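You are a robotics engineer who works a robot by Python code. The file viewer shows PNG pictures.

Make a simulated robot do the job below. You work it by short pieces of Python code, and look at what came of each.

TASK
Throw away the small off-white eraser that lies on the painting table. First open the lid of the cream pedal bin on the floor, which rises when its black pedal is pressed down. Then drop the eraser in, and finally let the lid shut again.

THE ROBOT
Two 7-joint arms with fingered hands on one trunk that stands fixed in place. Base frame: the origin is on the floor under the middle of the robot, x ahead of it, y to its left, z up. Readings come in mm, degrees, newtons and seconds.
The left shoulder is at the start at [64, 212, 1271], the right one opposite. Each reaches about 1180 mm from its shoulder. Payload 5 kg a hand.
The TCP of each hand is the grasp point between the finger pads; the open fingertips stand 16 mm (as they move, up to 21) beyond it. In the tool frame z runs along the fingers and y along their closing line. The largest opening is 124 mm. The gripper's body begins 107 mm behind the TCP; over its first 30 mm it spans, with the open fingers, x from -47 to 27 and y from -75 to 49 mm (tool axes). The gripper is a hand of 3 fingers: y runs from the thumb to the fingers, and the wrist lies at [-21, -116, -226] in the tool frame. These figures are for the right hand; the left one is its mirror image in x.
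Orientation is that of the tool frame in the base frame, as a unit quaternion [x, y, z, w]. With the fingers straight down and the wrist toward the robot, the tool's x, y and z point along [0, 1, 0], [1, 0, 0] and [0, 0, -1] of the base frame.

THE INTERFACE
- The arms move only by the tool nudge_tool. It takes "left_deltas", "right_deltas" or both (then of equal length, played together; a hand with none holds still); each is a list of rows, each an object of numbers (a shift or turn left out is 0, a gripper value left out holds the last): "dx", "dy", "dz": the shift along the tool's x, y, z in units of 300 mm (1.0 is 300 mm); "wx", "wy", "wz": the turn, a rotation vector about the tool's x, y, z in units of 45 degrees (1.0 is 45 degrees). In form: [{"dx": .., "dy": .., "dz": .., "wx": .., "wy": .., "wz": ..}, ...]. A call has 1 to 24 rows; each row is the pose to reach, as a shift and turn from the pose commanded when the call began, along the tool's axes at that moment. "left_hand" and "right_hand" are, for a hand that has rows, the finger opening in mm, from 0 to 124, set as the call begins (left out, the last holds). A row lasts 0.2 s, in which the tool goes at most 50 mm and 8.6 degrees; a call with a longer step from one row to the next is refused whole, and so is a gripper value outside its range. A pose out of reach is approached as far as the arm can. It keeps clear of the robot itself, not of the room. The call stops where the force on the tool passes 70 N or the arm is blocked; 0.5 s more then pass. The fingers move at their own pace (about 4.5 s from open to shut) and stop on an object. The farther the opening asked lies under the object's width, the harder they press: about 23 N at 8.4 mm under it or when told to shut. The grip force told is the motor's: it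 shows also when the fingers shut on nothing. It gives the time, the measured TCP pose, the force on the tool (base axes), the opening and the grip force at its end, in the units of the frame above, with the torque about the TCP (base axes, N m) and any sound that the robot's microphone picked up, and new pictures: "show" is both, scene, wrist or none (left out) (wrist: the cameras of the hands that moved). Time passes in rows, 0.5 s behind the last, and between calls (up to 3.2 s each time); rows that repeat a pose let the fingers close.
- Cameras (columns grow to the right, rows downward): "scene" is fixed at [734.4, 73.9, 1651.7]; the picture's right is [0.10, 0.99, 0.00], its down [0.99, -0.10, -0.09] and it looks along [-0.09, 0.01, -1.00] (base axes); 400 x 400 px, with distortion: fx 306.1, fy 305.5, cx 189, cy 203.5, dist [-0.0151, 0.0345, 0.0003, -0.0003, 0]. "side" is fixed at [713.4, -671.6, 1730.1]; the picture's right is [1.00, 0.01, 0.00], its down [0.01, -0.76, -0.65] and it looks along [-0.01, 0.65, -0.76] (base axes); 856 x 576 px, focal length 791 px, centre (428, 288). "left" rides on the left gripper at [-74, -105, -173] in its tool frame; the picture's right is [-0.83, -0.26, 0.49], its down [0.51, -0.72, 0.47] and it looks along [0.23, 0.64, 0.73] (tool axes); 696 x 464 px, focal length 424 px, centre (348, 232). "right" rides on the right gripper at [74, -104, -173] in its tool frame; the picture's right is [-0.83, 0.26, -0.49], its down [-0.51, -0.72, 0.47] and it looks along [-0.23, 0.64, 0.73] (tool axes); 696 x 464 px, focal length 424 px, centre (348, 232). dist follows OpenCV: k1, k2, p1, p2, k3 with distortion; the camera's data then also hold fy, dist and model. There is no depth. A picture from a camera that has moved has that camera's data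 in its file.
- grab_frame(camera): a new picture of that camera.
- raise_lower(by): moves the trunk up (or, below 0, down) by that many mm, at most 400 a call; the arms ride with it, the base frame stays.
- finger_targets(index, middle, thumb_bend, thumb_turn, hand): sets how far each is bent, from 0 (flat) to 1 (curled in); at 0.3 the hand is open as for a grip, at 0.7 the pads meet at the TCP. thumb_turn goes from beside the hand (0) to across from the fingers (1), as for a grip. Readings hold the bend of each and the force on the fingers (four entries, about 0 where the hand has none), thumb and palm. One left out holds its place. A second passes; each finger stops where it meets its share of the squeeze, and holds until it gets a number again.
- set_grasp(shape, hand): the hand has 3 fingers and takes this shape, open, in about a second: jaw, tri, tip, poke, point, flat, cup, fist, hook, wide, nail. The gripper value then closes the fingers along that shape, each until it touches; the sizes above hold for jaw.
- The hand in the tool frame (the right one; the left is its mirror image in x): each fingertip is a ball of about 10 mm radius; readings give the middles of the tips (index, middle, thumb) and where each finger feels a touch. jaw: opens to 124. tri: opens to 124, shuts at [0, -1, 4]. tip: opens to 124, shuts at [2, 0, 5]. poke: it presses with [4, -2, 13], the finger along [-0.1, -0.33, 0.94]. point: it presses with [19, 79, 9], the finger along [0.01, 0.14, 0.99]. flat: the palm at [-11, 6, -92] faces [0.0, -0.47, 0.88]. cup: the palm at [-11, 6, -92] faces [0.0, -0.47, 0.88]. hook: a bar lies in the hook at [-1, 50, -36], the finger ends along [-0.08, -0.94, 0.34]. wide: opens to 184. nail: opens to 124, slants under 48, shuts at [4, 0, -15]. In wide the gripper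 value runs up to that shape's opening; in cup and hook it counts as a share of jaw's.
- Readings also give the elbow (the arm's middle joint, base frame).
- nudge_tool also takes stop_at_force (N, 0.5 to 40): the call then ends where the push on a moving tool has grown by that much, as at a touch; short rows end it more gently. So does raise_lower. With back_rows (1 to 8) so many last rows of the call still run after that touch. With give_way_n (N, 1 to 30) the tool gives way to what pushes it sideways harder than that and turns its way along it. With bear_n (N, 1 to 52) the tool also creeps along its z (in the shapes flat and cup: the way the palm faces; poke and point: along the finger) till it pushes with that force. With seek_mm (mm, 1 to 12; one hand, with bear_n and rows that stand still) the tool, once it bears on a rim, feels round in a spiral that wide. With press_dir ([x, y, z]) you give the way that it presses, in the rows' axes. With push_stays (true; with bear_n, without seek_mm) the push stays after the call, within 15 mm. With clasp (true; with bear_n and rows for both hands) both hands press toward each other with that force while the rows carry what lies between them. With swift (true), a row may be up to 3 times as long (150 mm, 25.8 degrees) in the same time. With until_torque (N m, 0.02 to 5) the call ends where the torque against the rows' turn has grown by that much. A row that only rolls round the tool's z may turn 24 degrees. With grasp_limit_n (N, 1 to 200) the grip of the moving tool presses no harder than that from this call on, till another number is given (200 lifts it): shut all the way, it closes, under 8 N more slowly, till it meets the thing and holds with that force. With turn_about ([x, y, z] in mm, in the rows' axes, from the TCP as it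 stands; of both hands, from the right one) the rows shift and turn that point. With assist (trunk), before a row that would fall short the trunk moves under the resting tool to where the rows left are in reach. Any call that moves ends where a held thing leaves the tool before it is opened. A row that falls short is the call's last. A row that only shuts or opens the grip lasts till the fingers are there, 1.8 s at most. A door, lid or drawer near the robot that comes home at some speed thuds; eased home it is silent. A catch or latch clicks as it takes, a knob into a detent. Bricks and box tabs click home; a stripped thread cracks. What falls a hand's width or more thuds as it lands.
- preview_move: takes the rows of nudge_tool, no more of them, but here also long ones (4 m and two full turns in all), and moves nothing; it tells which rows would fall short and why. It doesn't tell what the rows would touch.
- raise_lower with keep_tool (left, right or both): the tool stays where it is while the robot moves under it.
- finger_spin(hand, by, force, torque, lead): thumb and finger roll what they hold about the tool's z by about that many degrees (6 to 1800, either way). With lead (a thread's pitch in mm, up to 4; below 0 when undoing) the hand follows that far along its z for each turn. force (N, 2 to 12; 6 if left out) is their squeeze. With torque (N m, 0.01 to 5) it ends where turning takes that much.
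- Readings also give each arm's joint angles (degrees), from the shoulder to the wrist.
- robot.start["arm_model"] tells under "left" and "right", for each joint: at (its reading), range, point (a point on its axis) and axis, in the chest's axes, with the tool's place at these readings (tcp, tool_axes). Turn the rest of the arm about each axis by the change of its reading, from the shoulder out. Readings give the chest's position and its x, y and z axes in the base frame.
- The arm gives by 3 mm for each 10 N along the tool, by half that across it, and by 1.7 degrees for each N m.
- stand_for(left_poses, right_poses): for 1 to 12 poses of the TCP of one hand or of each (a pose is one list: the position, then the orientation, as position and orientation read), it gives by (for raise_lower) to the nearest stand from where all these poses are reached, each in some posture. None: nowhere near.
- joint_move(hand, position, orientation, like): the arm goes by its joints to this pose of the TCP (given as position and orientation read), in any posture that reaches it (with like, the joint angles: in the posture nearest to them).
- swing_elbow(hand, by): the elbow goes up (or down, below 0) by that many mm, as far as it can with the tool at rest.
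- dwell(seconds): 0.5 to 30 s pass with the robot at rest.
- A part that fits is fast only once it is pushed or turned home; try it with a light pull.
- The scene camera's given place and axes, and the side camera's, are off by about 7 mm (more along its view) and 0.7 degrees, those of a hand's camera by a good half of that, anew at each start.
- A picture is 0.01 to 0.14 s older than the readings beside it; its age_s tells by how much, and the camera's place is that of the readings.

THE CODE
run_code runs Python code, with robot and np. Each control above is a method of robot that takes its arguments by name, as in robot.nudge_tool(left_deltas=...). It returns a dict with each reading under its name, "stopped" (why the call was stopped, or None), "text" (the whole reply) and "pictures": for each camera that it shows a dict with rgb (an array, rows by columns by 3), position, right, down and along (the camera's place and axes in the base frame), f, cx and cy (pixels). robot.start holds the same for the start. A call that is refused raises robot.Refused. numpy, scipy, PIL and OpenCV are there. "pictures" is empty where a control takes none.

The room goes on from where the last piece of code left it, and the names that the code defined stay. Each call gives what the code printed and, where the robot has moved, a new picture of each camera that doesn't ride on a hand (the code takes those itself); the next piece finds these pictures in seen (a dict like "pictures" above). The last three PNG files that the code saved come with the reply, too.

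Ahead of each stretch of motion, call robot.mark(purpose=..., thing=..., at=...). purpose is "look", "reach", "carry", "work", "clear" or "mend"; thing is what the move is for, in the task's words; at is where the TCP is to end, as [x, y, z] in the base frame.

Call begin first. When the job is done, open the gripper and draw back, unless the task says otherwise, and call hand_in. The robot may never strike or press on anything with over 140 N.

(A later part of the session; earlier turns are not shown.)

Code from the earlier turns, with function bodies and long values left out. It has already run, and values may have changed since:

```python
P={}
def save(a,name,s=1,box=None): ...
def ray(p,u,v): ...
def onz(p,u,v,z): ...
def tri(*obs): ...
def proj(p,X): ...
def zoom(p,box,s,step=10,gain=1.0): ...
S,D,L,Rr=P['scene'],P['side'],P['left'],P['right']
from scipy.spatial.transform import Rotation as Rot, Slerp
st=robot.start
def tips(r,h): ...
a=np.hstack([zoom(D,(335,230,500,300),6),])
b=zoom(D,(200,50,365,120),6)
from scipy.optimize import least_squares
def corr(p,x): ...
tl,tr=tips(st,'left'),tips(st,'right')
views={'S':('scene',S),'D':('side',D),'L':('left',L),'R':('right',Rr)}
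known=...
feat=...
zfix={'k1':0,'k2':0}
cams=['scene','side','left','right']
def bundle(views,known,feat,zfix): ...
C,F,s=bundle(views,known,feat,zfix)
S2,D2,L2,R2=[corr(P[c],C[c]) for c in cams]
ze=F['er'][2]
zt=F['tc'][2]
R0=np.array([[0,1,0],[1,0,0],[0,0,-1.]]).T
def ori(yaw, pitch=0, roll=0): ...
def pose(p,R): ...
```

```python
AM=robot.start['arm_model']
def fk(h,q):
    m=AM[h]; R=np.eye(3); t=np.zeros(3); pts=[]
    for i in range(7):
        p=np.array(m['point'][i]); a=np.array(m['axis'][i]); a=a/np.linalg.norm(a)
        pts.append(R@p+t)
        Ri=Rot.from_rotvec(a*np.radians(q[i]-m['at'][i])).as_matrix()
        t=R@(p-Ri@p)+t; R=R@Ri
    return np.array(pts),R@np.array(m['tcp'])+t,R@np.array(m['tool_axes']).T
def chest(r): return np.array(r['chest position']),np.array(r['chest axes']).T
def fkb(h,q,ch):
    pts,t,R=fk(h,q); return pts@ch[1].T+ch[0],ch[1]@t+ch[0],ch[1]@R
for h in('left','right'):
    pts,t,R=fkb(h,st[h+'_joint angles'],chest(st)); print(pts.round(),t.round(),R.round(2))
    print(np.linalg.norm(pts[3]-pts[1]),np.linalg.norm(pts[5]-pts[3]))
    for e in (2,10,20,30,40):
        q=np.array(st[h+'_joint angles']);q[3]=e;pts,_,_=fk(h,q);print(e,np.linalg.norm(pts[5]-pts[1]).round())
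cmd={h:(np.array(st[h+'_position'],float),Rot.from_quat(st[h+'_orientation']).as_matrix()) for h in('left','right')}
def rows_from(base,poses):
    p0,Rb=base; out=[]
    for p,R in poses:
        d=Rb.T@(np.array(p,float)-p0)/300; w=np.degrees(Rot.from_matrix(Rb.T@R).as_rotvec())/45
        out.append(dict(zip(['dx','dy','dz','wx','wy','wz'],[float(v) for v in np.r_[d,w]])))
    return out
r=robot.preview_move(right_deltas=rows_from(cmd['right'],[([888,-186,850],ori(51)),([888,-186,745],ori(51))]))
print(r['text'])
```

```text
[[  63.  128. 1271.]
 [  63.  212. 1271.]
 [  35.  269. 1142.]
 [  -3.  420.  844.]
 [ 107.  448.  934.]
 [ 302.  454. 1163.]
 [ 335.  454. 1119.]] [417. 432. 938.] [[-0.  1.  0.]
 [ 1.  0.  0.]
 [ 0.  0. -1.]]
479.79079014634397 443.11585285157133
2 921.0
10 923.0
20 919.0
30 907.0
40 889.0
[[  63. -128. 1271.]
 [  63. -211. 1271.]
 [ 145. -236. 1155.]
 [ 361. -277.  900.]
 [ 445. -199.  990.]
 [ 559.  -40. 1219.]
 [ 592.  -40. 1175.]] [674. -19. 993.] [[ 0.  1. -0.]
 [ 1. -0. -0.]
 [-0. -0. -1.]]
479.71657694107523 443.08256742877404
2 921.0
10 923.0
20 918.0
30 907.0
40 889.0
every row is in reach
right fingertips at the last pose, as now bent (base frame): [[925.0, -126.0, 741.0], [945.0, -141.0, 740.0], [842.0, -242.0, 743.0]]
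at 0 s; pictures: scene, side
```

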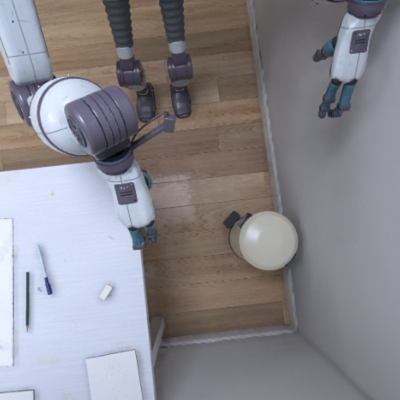

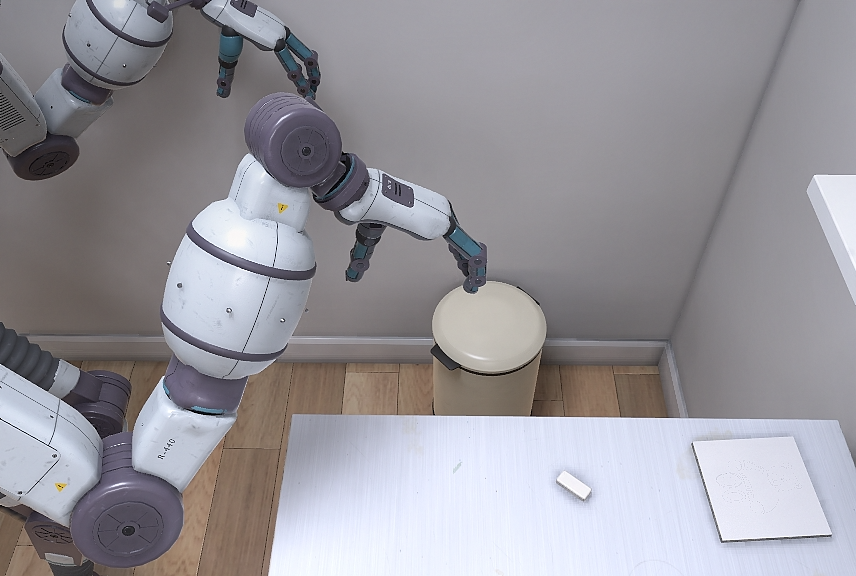

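```python
from scipy.interpolate import CubicSpline, PchipInterpolator
def path(base,wps,n=None,vmax=40,wmax=7,ease=True):
    ps=np.array([base[0]]+[np.array(w[0],float) for w in wps]); Rs=Rot.from_matrix([base[1]]+[w[1] for w in wps])
    seg=[max(np.linalg.norm(ps[i+1]-ps[i])/vmax,np.degrees((Rs[i].inv()*Rs[i+1]).magnitude())/wmax,1e-3) for i in range(len(wps))]
    t=np.r_[0,np.cumsum(seg)]
    if n is None: n=int(np.ceil(t[-1]))+(2 if ease else 0)
    w=np.ones(n)
    if ease and n>=4: w[0]=w[-1]=.4; w[1]=w[-2]=.75
    s=np.minimum(np.cumsum(w)/w.sum()*t[-1],t[-1])
    f=CubicSpline(t,ps,bc_type='natural'); sl=Slerp(t,Rs)
    return [(f(x),sl(x).as_matrix()) for x in s]
def show(r,hs=('left','right')):
    print('t',r['time_s'],'stopped',r['stopped'],'chest',r['chest position'],r['chest axes'][0],r['trunk travel left (down, up)'])
    for h in hs:
        print(h,{k[len(h)+1:]:(v.tolist() if hasattr(v,'tolist') else v) for k,v in r.items() if k.startswith(h+'_')})
def go(left=None,right=None,**kw):
    global last
    if left is not None: kw['left_deltas']=rows_from(cmd['left'],left)
    if right is not None: kw['right_deltas']=rows_from(cmd['right'],right)
    r=robot.nudge_tool(**kw); last=r
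    for h,pp in(('left',left),('right',right)):
        if pp is not None:
            m=(np.array(r[h+'_position'],float),Rot.from_quat(r[h+'_orientation']).as_matrix())
            cmd[h]=m if (r['stopped'] or 'bear_n' in kw or np.linalg.norm(m[0]-pp[-1][0])>8) else (np.array(pp[-1][0],float),pp[-1][1])
    return r
def sync(r):
    for h in('left','right'): cmd[h]=(np.array(r[h+'_position'],float),Rot.from_quat(r[h+'_orientation']).as_matrix())
Rg=ori(51)
hover=np.array([888.2,-186.3,815])-Rg@np.array([4,0,0])
robot.mark(purpose='reach',thing='small off-white eraser',at=[float(hover[0]),float(hover[1]),757.])
r=robot.set_grasp(shape='nail',hand='right')
r=go(right=path(cmd['right'],[(hover+[-35,28,60],ori(44)),(hover,Rg)]),right_hand=32,show='both')
print(r['text'])
save(r['pictures']['right']['rgb'],'a.png',1.5)
```

```text
time_s: 3.7
left_position: [417.7, 431.7, 938.2]
left_orientation: [0.707, 0.708, 0.0, 0.0]
left_contact_force: [-0.2, -0.1, -0.7]
left_torque: [-0.01, 0.02, 0.02]
left_gripper_width: 123.5
left_grasp_force: 0.0
left_shape: jaw
left_bend: [0.3, 0.3, 0.3, 0.97]
left_finger forces: [0.0, 0.0, 0.0, 0.0, 0.1, 0.1]
left_fingertips: [[-8.8, 70.8, 3.3], [16.5, 71.2, 5.2], [-0.1, -71.8, 1.7]]
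left_joint angles: [11.8, 23.2, 38.2, 143.8, 43.5, -102.8, -1.1]
left_elbow: [-4.3, 419.4, 844.7]
right_position: [888.2, -189.5, 815.1]
right_orientation: [0.335, 0.942, -0.001, 0.0]
right_contact_force: [-0.3, 0.1, -0.4]
right_torque: [0.01, 0.03, -0.01]
right_gripper_width: 32.3
right_grasp_force: 0.0
right_shape: nail
right_bend: [0.71, 0.93, 0.5, 1.0]
right_finger forces: [0.0, 0.0, 0.0, 0.1, 0.1, 0.0]
right_fingertips: [[4.0, 26.2, -15.2], [-12.9, -4.0, -57.5], [3.2, -27.1, -16.0]]
right_joint angles: [69.0, 21.9, -26.0, 67.1, 56.4, -73.0, -38.3]
right_elbow: [406.2, -376.1, 973.3]
right joints allow a turn about the tool's z of: [180.0, -60.0]
trunk travel left (down, up): [-463.0, 101.0]
chest position: [45.1, 0.5, 1278.7]
chest axes: [[0.911, 0.0, -0.4124], [0.0, 1.0, 0.0], [0.4124, 0.0, 0.911]]
at 4 s; pictures: scene, side, a.png
```

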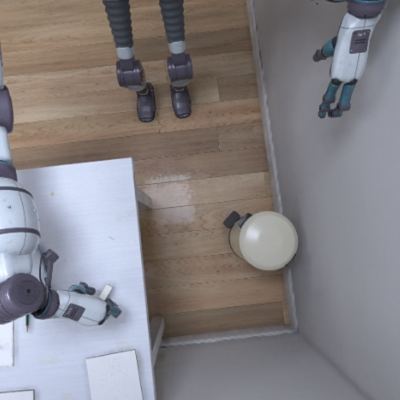

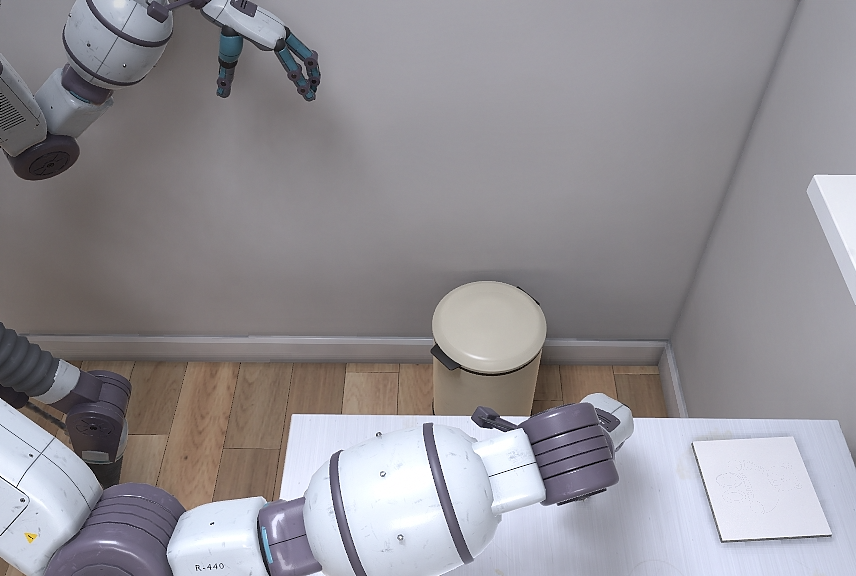

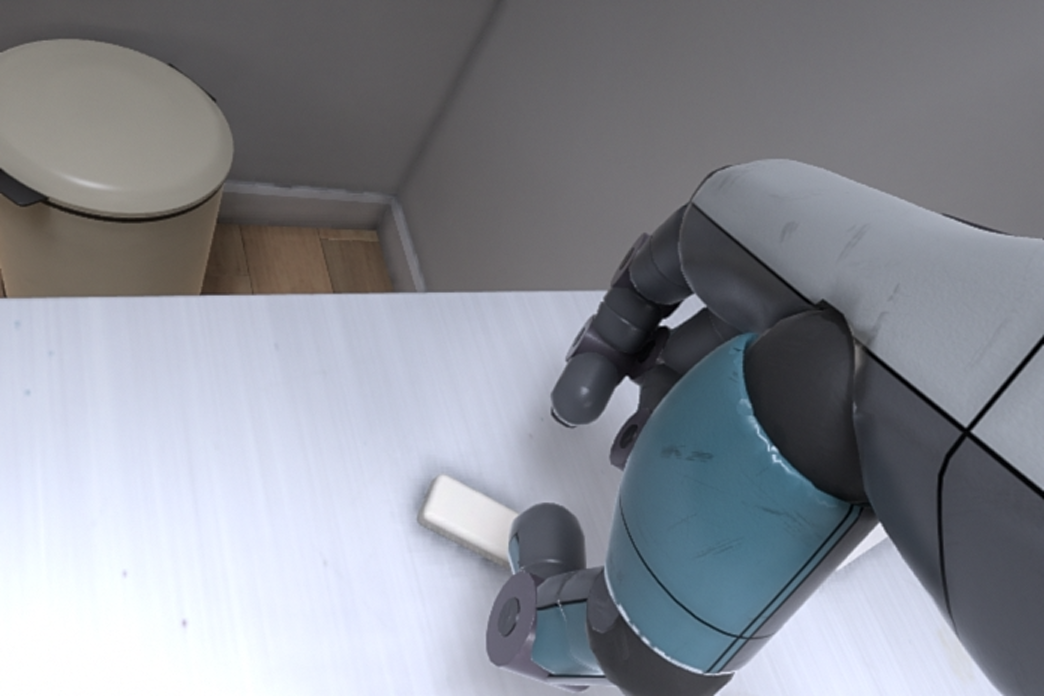

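```python
Rh=r['pictures']['right']; Rh2=corr(Rh,C['right']); Sh=r['pictures']['scene']; Dh=r['pictures']['side']; rh=r
for X in [[877.5,-165.7,765.8],[865.8,-179.6,765.8],[910.7,-192.9,765.8],[898.9,-206.8,765.8]]: print(X,proj(Rh2,X).round(1),proj(Rh,X).round(1))
for t in tips(r,'right'): print(t.round(1),proj(Rh2,t).round(1),proj(Rh,t).round(1))
for uv in [(495.8,490.7),(484.8,477.7),(468.7,436.8),(466.9,421.3)]:
    X=onz(D2,*uv,756); print(X.round(1),proj(Rh2,X).round(1))
save(zoom(Rh,(260,220,430,400),6),'a.png')
save(zoom(Rh,(0,100,300,440),3,20),'b.png')
```

```text
Traceback (most recent call last):
  File "code9", line 2, in <module>
    Rh=r['pictures']['right']; Rh2=corr(Rh,C['right']); Sh=r['pictures']['scene']; Dh=r['pictures']['side']; rh=r
                                                                                      ~~~~~~~~~~~~~^^^^^^^^
KeyError: 'side'
at 4 s; pictures: none, as the robot has not moved
```

```python
rh=r
for X in [[877.5,-165.7,765.8],[865.8,-179.6,765.8],[910.7,-192.9,765.8],[898.9,-206.8,765.8]]: print(X,proj(Rh2,X).round(1),proj(Rh,X).round(1))
for t in tips(r,'right'): print(t.round(1),proj(Rh2,t).round(1),proj(Rh,t).round(1))
for uv in [(495.8,490.7),(484.8,477.7),(468.7,436.8),(466.9,421.3)]:
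    X=onz(D2,*uv,756); print(X.round(1),proj(Rh2,X).round(1))
save(zoom(Rh,(260,220,430,400),6),'a.png')
save(zoom(Rh,(0,100,300,440),3,20),'b.png')
```

```text
[877.5, -165.7, 765.8] [290.1 312.6] [280.5 311.2]
[865.8, -179.6, 765.8] [278.  339.9] [268.1 338.3]
[910.7, -192.9, 765.8] [350.9 345.8] [341.6 344.1]
[898.9, -206.8, 765.8] [342.  373.6] [332.4 371.8]
[ 901.7 -166.6  830.2] [382.6 264.4] [371.8 262.4]
[ 895.7 -200.6  872.6] [459.3 300.2] [446.1 297.1]
[ 868.6 -208.5  831.1] [357.8 361.5] [345.8 358.9]
[ 786.6 -191.7  756. ] [119.1 407.7]
[ 772.6 -173.2  756. ] [ 79.3 374.9]
[ 752.  -111.6  756. ] [ 16.4 256.5]
[749.9 -86.9 756. ] [  8.9 211.8]
at 4 s; pictures: a.png, b.png
```

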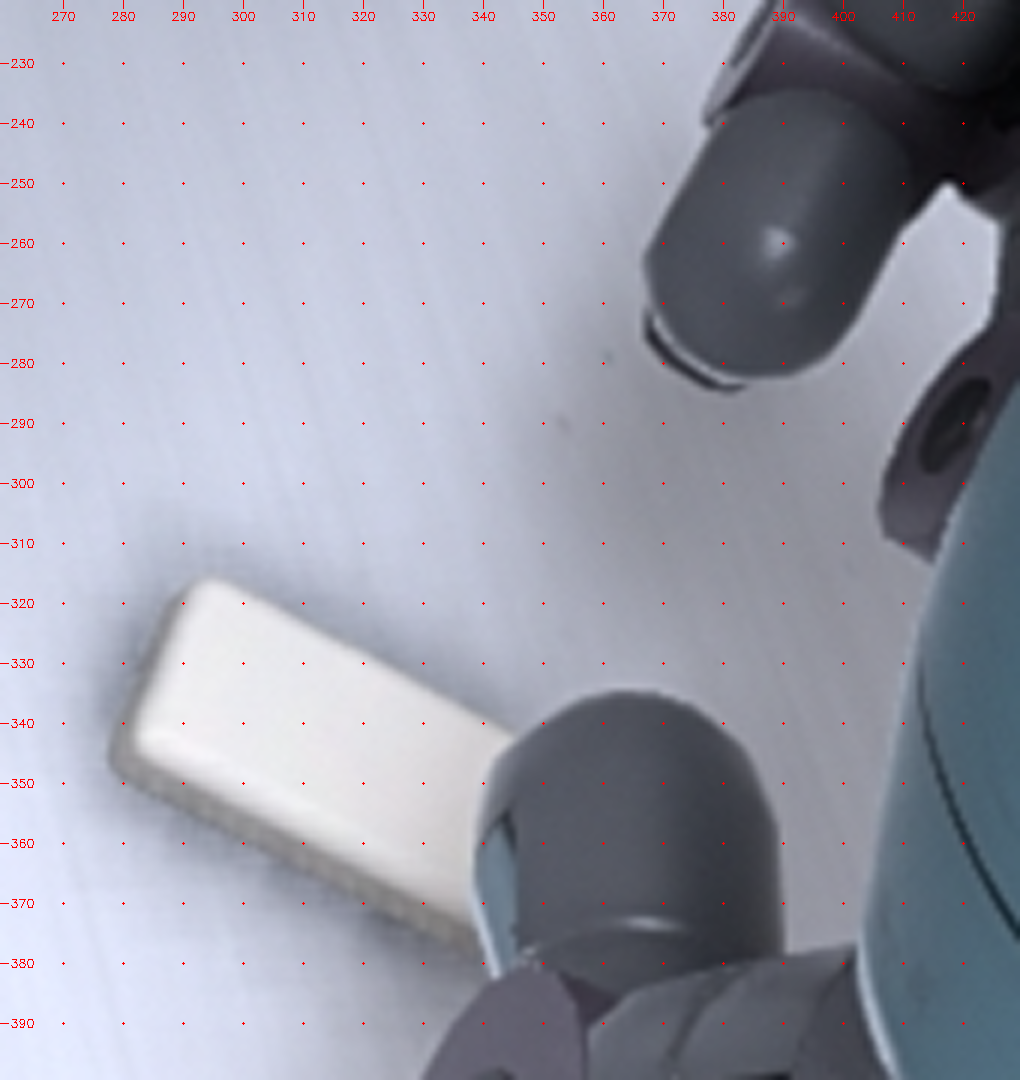

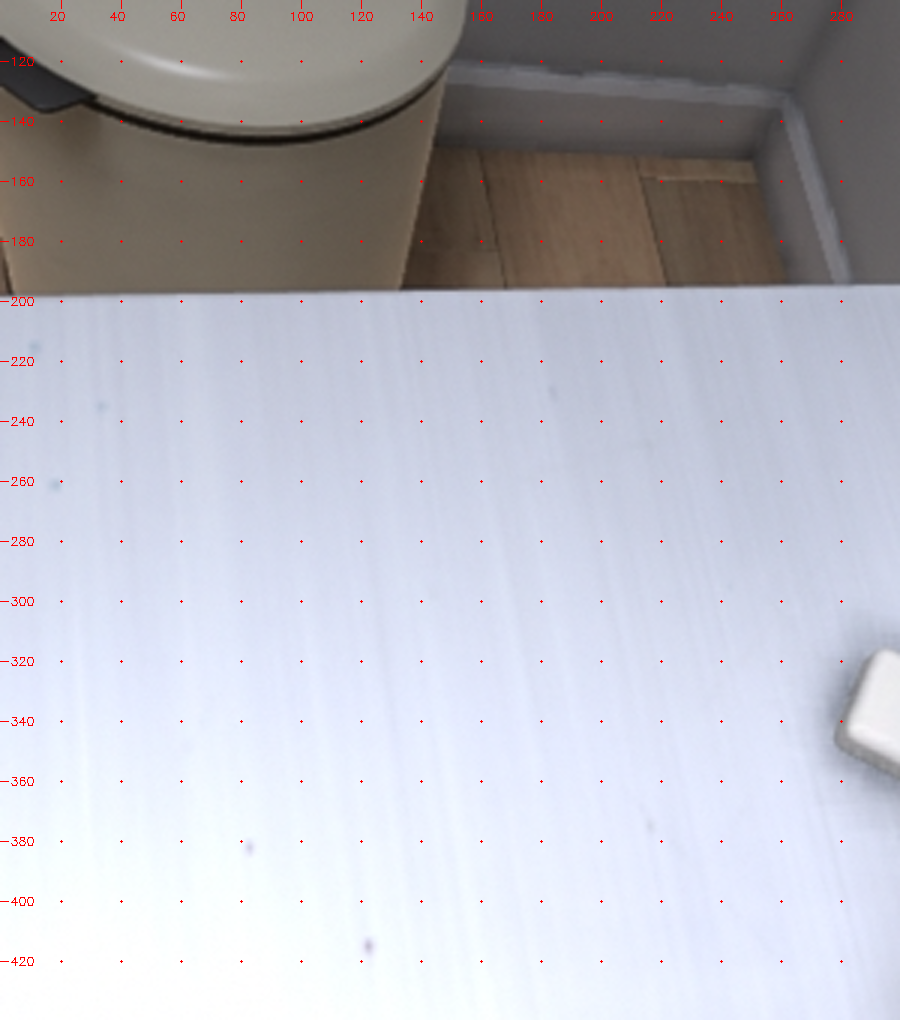

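```python
views['H']=('right',Rh)
th=tips(rh,'right')
known+= [('H',th[0],385.5,263.5),('H',th[2],363.5,359)]
feat.update({'s1':[('D',495.8,490.7),('H',122.3,414.8)],'s2':[('D',484.8,477.7),('H',82.7,382)],'s3':[('D',468.7,436.8),('H',18,261.2)],'s4':[('D',466.9,421.3),('H',11,215)],
 'e1':[('D',564,469.6),('S',112,287),('H',293,314)],'e2':[('D',555.5,479.5),('S',107.2,283.8),('H',280,343.5)]})
feat['tB'].append(('H',13,137.5)); feat['wall'].append(('H',262,132))
C,F,s=bundle(views,known,feat,zfix)
for c in C: print(c,C[c].round(2))
for n in F: print(n,F[n].round(1))
S2,D2,L2,R2=[corr(P[c],C[c]) for c in cams]; Rh2=corr(Rh,C['right'])
ze=F['e1'][2]
pts=[onz(Rh2,*uv,ze) for uv in [(297,315.7),(345,342),(284,346),(337,373)]]
print(np.round(pts,1)); 
for a,b in((0,1),(2,3)):
    d=pts[b]-pts[a];print(np.degrees(np.arctan2(d[1],d[0])))
print([(Rg.T@(p-hover)).round(1) for p in pts+[F['er'],F['e1'],F['e2']]])
```

```text
scene [ -1.09  -0.7  -11.55  -0.19  -0.12   0.47]
side [-1.79 -2.83  2.37 -0.11 -0.55  0.05]
left [ 0.03  0.85 -2.88  0.22  0.08 -0.13]
right [-5.81 -1.31 -0.78 -0.17 -0.2  -0.07]
pA [657.7 313.7  36.3]
pB [719.6 244.6  40.5]
pC [693.6 346.4  34. ]
pD [756.4 277.8  41.7]
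tA [688.9 324.1 352.3]
tB [733.1 274.1 352.7]
k1 [974.3 194.9  -0. ]
k2 [804.4 -11.   -0. ]
er [ 888.  -188.6  766.1]
c1 [1058.1 -120.7  762.1]
c2 [1067.5 -261.   762.8]
wall [1293.   543.1   93.9]
tc [1270.6  -81.8  758. ]
c3 [1197.1 -112.5  763.8]
s1 [ 785.6 -195.6  759.7]
s2 [ 771.9 -177.6  760.8]
s3 [ 751.5 -116.6  761.4]
s4 [749.5 -89.4 757.1]
e1 [ 876.9 -167.6  767.3]
e2 [ 865.3 -181.8  765.2]
[[ 879.1 -169.   767.3]
 [ 905.1 -190.5  767.3]
 [ 866.1 -184.2  767.3]
 [ 893.4 -206.2  767.3]]
-39.55203733979163
-38.84567142389434
[array([22. ,  7.7, 47.7]), array([-11.8,   7.4,  47.7]), array([ 22.5, -12.3,  47.7]), array([-12.6, -12.2,  47.7]), array([ 2.7, -1.9, 48.9]), array([24.6,  7.4, 47.7]), array([ 24.6, -10.9,  49.8])]
at 4 s; pictures: none, as the robot has not moved
```

```python
gp=hover+Rg@np.array([-0.5,-1.7,0]); gp[2]=761
robot.mark(purpose='reach',thing='small off-white eraser',at=[float(gp[0]),float(gp[1]),754.])
r=go(right=path(cmd['right'],[(gp,Rg)],n=4)); show(r,['right'])
if not r['stopped']:
    r=go(right=[cmd['right']]*4,bear_n=3,show='wrist'); show(r,['right'])
    save(r['pictures']['right']['rgb'],'a.png',1.5)
```

```text
t 5.0 stopped None chest [45.2, 0.5, 1278.7] [0.911, 0.0, -0.4125] [-463.0, 101.0]
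right {'position': [889.7, -190.2, 762.0], 'orientation': [0.334, 0.943, 0.0, 0.0], 'contact_force': [-0.1, -0.1, -0.4], 'torque': [0.03, 0.06, 0.0], 'gripper_width': 32.3, 'grasp_force': 0.0, 'shape': 'nail', 'bend': [0.71, 0.93, 0.5, 1.0], 'finger forces': [0.0, 0.1, 0.0, 0.0, 0.1, 0.1], 'fingertips': [[4.0, 26.2, -15.2], [-12.9, -4.0, -57.5], [3.2, -27.1, -16.0]], 'joint angles': [67.5, 20.5, -26.2, 62.4, 56.4, -68.9, -42.2], 'elbow': [396.9, -364.4, 961.8]}
t 6.1 stopped None chest [45.3, 0.5, 1278.7] [0.9109, 0.0, -0.4126] [-463.0, 101.0]
right {'position': [890.3, -190.0, 755.5], 'orientation': [0.335, 0.942, 0.0, -0.001], 'contact_force': [-0.3, 0.7, 0.6], 'mean force': [-0.07, 0.19, -0.04], 'torque': [0.06, 0.01, 0.03], 'gripper_width': 32.3, 'grasp_force': 0.1, 'shape': 'nail', 'bend': [0.71, 0.93, 0.5, 1.0], 'finger forces': [0.1, 0.0, 0.0, 0.1, 0.0, 0.0], 'fingertips': [[4.0, 26.2, -15.2], [-12.9, -4.0, -57.5], [3.2, -27.1, -16.0]], 'joint angles': [67.4, 20.4, -26.2, 61.8, 56.4, -68.5, -42.6], 'elbow': [395.3, -366.5, 961.6]}
at 6 s; pictures: scene, side, a.png
```

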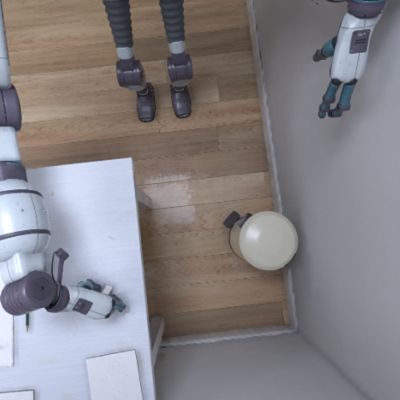

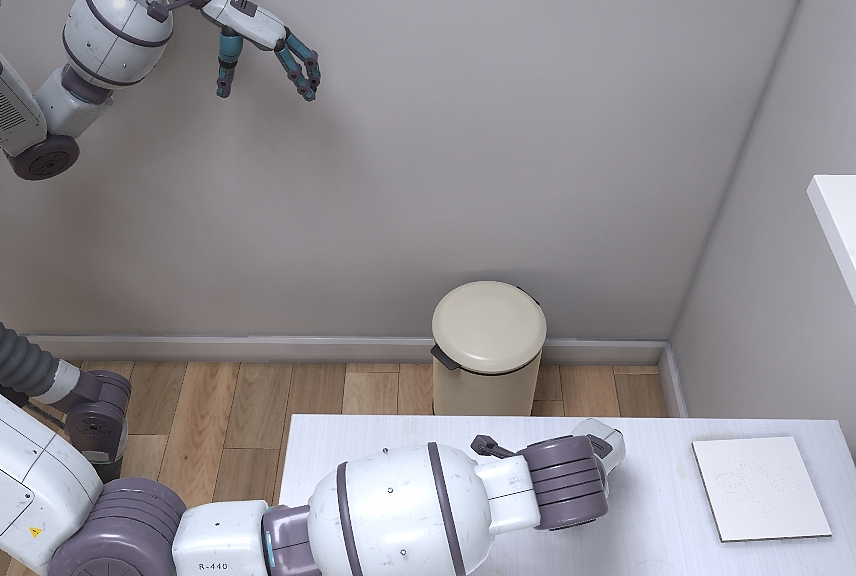

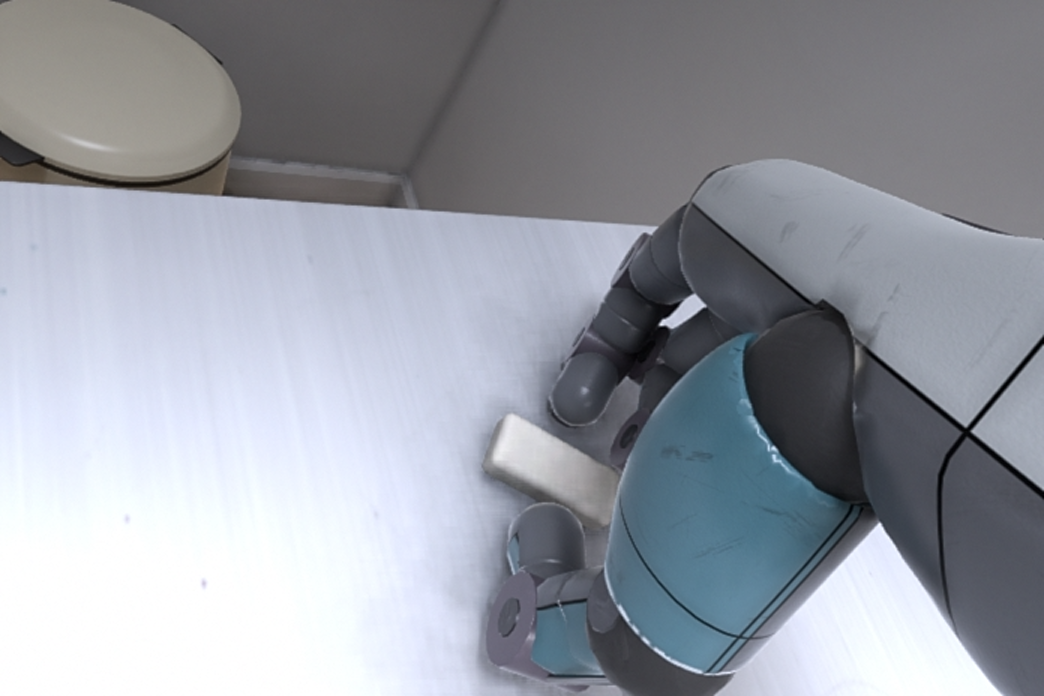

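```python
r=go(right=[cmd['right']]*6,bear_n=3,right_hand=0,grasp_limit_n=6,show='wrist'); show(r,['right'])
save(r['pictures']['right']['rgb'],'a.png',1.5)
if r['right_grasp_force']>3 and r['right_gripper_width']>10:
    p0=cmd['right'][0]
    robot.mark(purpose='carry',thing='small off-white eraser',at=[float(p0[0]),float(p0[1]),float(p0[2]+50)])
    r=go(right=[(p0+[0,0,z],Rg) for z in (8,16,24,36,50)],show='wrist'); show(r,['right'])
    save(r['pictures']['right']['rgb'],'b.png',1.5)
```

```text
t 8.9 stopped None chest [44.8, 0.6, 1278.8] [0.9111, 0.0, -0.4122] [-463.0, 101.0]
right {'position': [889.8, -190.3, 754.6], 'orientation': [0.335, 0.942, 0.0, 0.0], 'contact_force': [0.7, -0.7, 3.8], 'mean force': [0.04, -0.03, 3.2], 'torque': [0.01, 0.0, -0.02], 'gripper_width': 14.2, 'grasp_force': 5.4, 'shape': 'nail', 'bend': [0.74, 1.0, 0.5, 1.0], 'finger forces': [6.1, 0.1, 0.0, 0.1, 6.2, 0.0], 'fingertips': [[6.5, 14.3, -14.7], [-13.1, -2.5, -71.8], [2.8, -21.0, -17.6]], 'touch': [[4.6, 7.8, -12.0], None, [3.6, -12.2, -15.6]], 'joint angles': [67.4, 20.3, -26.1, 61.6, 56.4, -68.3, -42.7], 'elbow': [397.8, -364.1, 964.0]}
t 10.4 stopped None chest [45.3, 0.5, 1278.7] [0.9109, 0.0, -0.4126] [-463.0, 101.0]
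right {'position': [889.2, -191.2, 804.1], 'orientation': [0.335, 0.942, 0.0, 0.0], 'contact_force': [0.6, -0.1, 0.5], 'torque': [0.0, -0.03, -0.01], 'gripper_width': 13.4, 'grasp_force': 6.5, 'shape': 'nail', 'bend': [0.73, 1.0, 0.5, 1.0], 'finger forces': [4.9, 0.1, 0.0, 0.0, 4.9, 0.0], 'fingertips': [[6.5, 14.3, -14.7], [-13.1, -2.5, -71.8], [2.8, -21.0, -17.6]], 'touch': [[3.6, 7.7, -12.8], None, [3.4, -12.4, -15.9]], 'joint angles': [68.6, 21.6, -25.8, 66.2, 56.3, -72.3, -39.1], 'elbow': [402.8, -375.0, 971.4]}
at 10 s; pictures: scene, side, a.png, b.png
```

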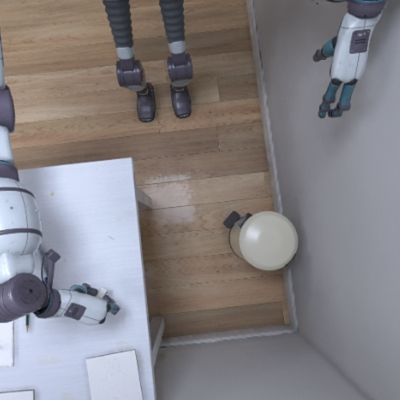

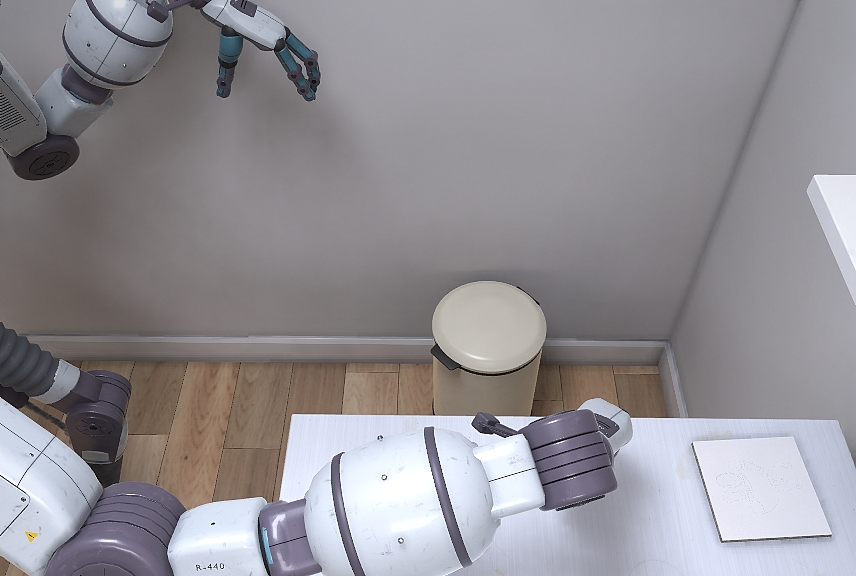

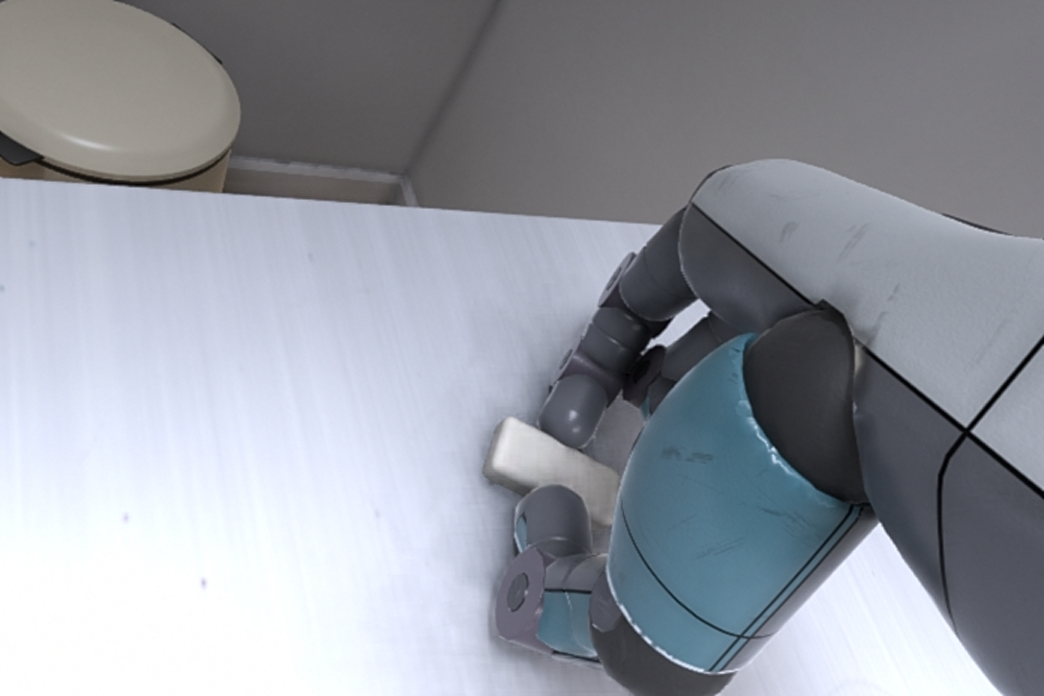

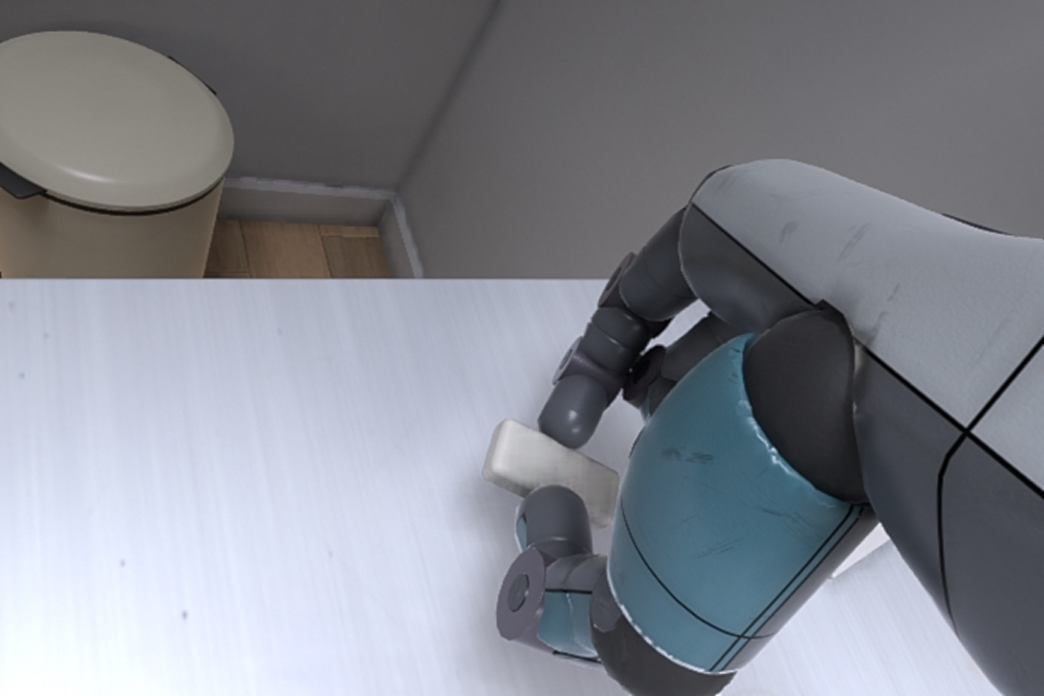

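```python
import time
t0=time.time()
def sf(**k):
    r=robot.stand_for(**k); return r.get('by')
r_=robot.stand_for(left_poses=[pose([699,291,15],ori(20,10))]); print(r_)
for z in (600,500,400,300,200,100,0,-100):
    print(z,sf(left_poses=[pose([699,291,z],ori(20,10))]),sf(right_poses=[pose([800,384,z+350],ori(42,15))]))
print(time.time()-t0)
for z in (400,300,200,100,15):
    print(z,robot.preview_move(left_deltas=rows_from(cmd['left'],[([699,291,z],ori(20,10))]))['text'])
print(time.time()-t0)
```

```text
{'stopped': None, 'text': 'by: -400.0', 'by': -400.0, 'pictures': {}}
600 0.0 -200.0
500 -100.0 -300.0
400 -100.0 -300.0
300 -200.0 -300.0
200 -300.0 -400.0
100 -400.0 -400.0
0 -400.0 -400.0
-100 -400.0 -400.0
2.460108757019043
400 every row is in reach
left fingertips at the last pose, as now bent (base frame): [[768.0, 306.0, 409.0], [760.0, 330.0, 408.0], [633.0, 267.0, 386.0]]
300 every row is in reach
left fingertips at the last pose, as now bent (base frame): [[768.0, 306.0, 309.0], [760.0, 330.0, 308.0], [633.0, 267.0, 286.0]]
200 left hand would fall short: row 1 (row 1: the arm is stretched; short by 73.0 mm and 2.0 degrees; the last pose is in reach with the trunk moved by -150.0 mm; with assist the robot looks for a place from which the rows are in reach)
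left fingertips at the last pose, as now bent (base frame): [[768.0, 306.0, 209.0], [760.0, 330.0, 208.0], [633.0, 267.0, 186.0]]
100 left hand would fall short: row 1 (row 1: the arm is stretched; short by 165.0 mm and 4.0 degrees; the last pose is in reach with the trunk moved by -250.0 mm; with assist the robot looks for a place from which the rows are in reach)
left fingertips at the last pose, as now bent (base frame): [[768.0, 306.0, 109.0], [760.0, 330.0, 108.0], [633.0, 267.0, 86.0]]
15 left hand would fall short: row 1 (row 1: the arm is stretched; short by 242.0 mm and 5.0 degrees; the last pose is in reach with the trunk moved by -350.0 mm; with assist the robot looks for a place from which the rows are in reach)
left fingertips at the last pose, as now bent (base frame): [[768.0, 306.0, 24.0], [760.0, 330.0, 23.0], [633.0, 267.0, 1.0]]
5.952375650405884
at 10 s; pictures: scene, side
```

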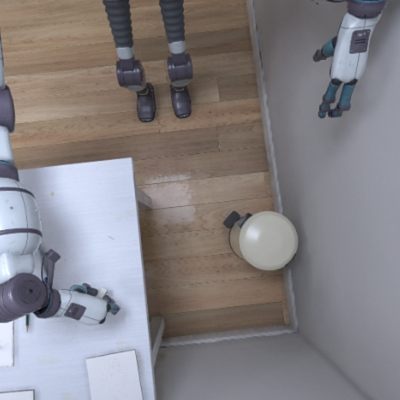

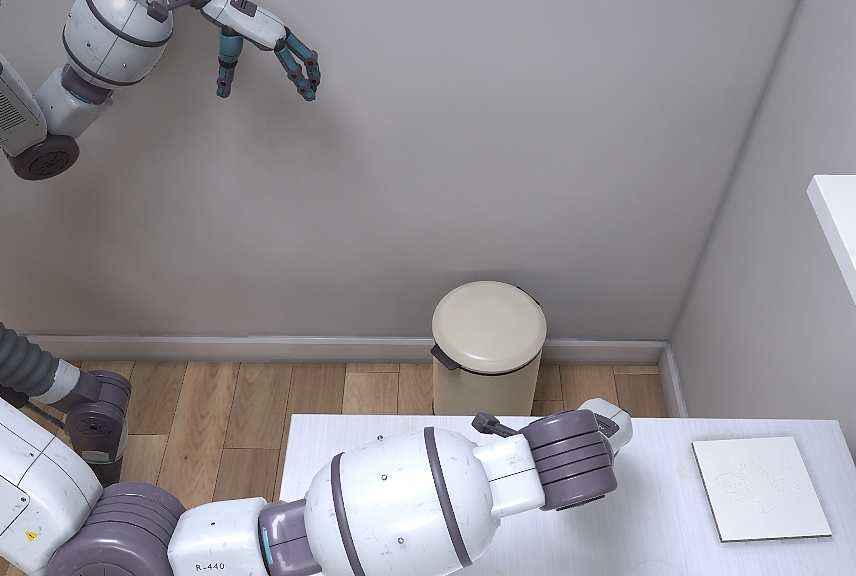

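```python
def wr(h,p,R): return np.array(p)+R@np.array([-21 if h=='right' else 21,-116,-226])
def pose_w(h,w,R): return pose(np.array(w)-R@np.array([-21 if h=='right' else 21,-116,-226]),R)
for z in (-100,-130,-160,-200,-250): print(z,sf(left_poses=[pose([699,291,z],ori(20,10))]))
out=[]
for ang in (-10,-30,-50,-70,-90):
    d=np.array([np.cos(np.radians(ang)),0,np.sin(np.radians(ang))]); o=np.array([63,-300,870.])
    R=ori(0,60+ang)
    lo,hi=700,1400;b=None
    for i in range(7):
        m=(lo+hi)/2; v=sf(right_poses=[pose_w('right',o+m*d,R)],left_poses=[pose([699,291,-100],ori(20,10))])
        if v is None: hi=m
        else: lo=m;b=v
    print(ang,lo,b); out.append(o+lo*d)
out=np.array(out)
s=least_squares(lambda x:np.linalg.norm(out-[x[0],-212,x[1]],axis=1)-x[2],[63,870,900]);print(s.x,s.fun)
```

```text
-100 -400.0
-130 None
-160 None
-200 None
-250 None
-10 967.96875 -400.0
-30 957.03125 -400.0
-50 935.15625 -400.0
-70 907.8125 -400.0
-90 875.0 -400.0
[154.72018048 867.08242956 881.56652436] [ 0.06881213  0.04783946 -0.52456689  0.67746619 -0.26955089]
at 10 s; pictures: scene, side
```

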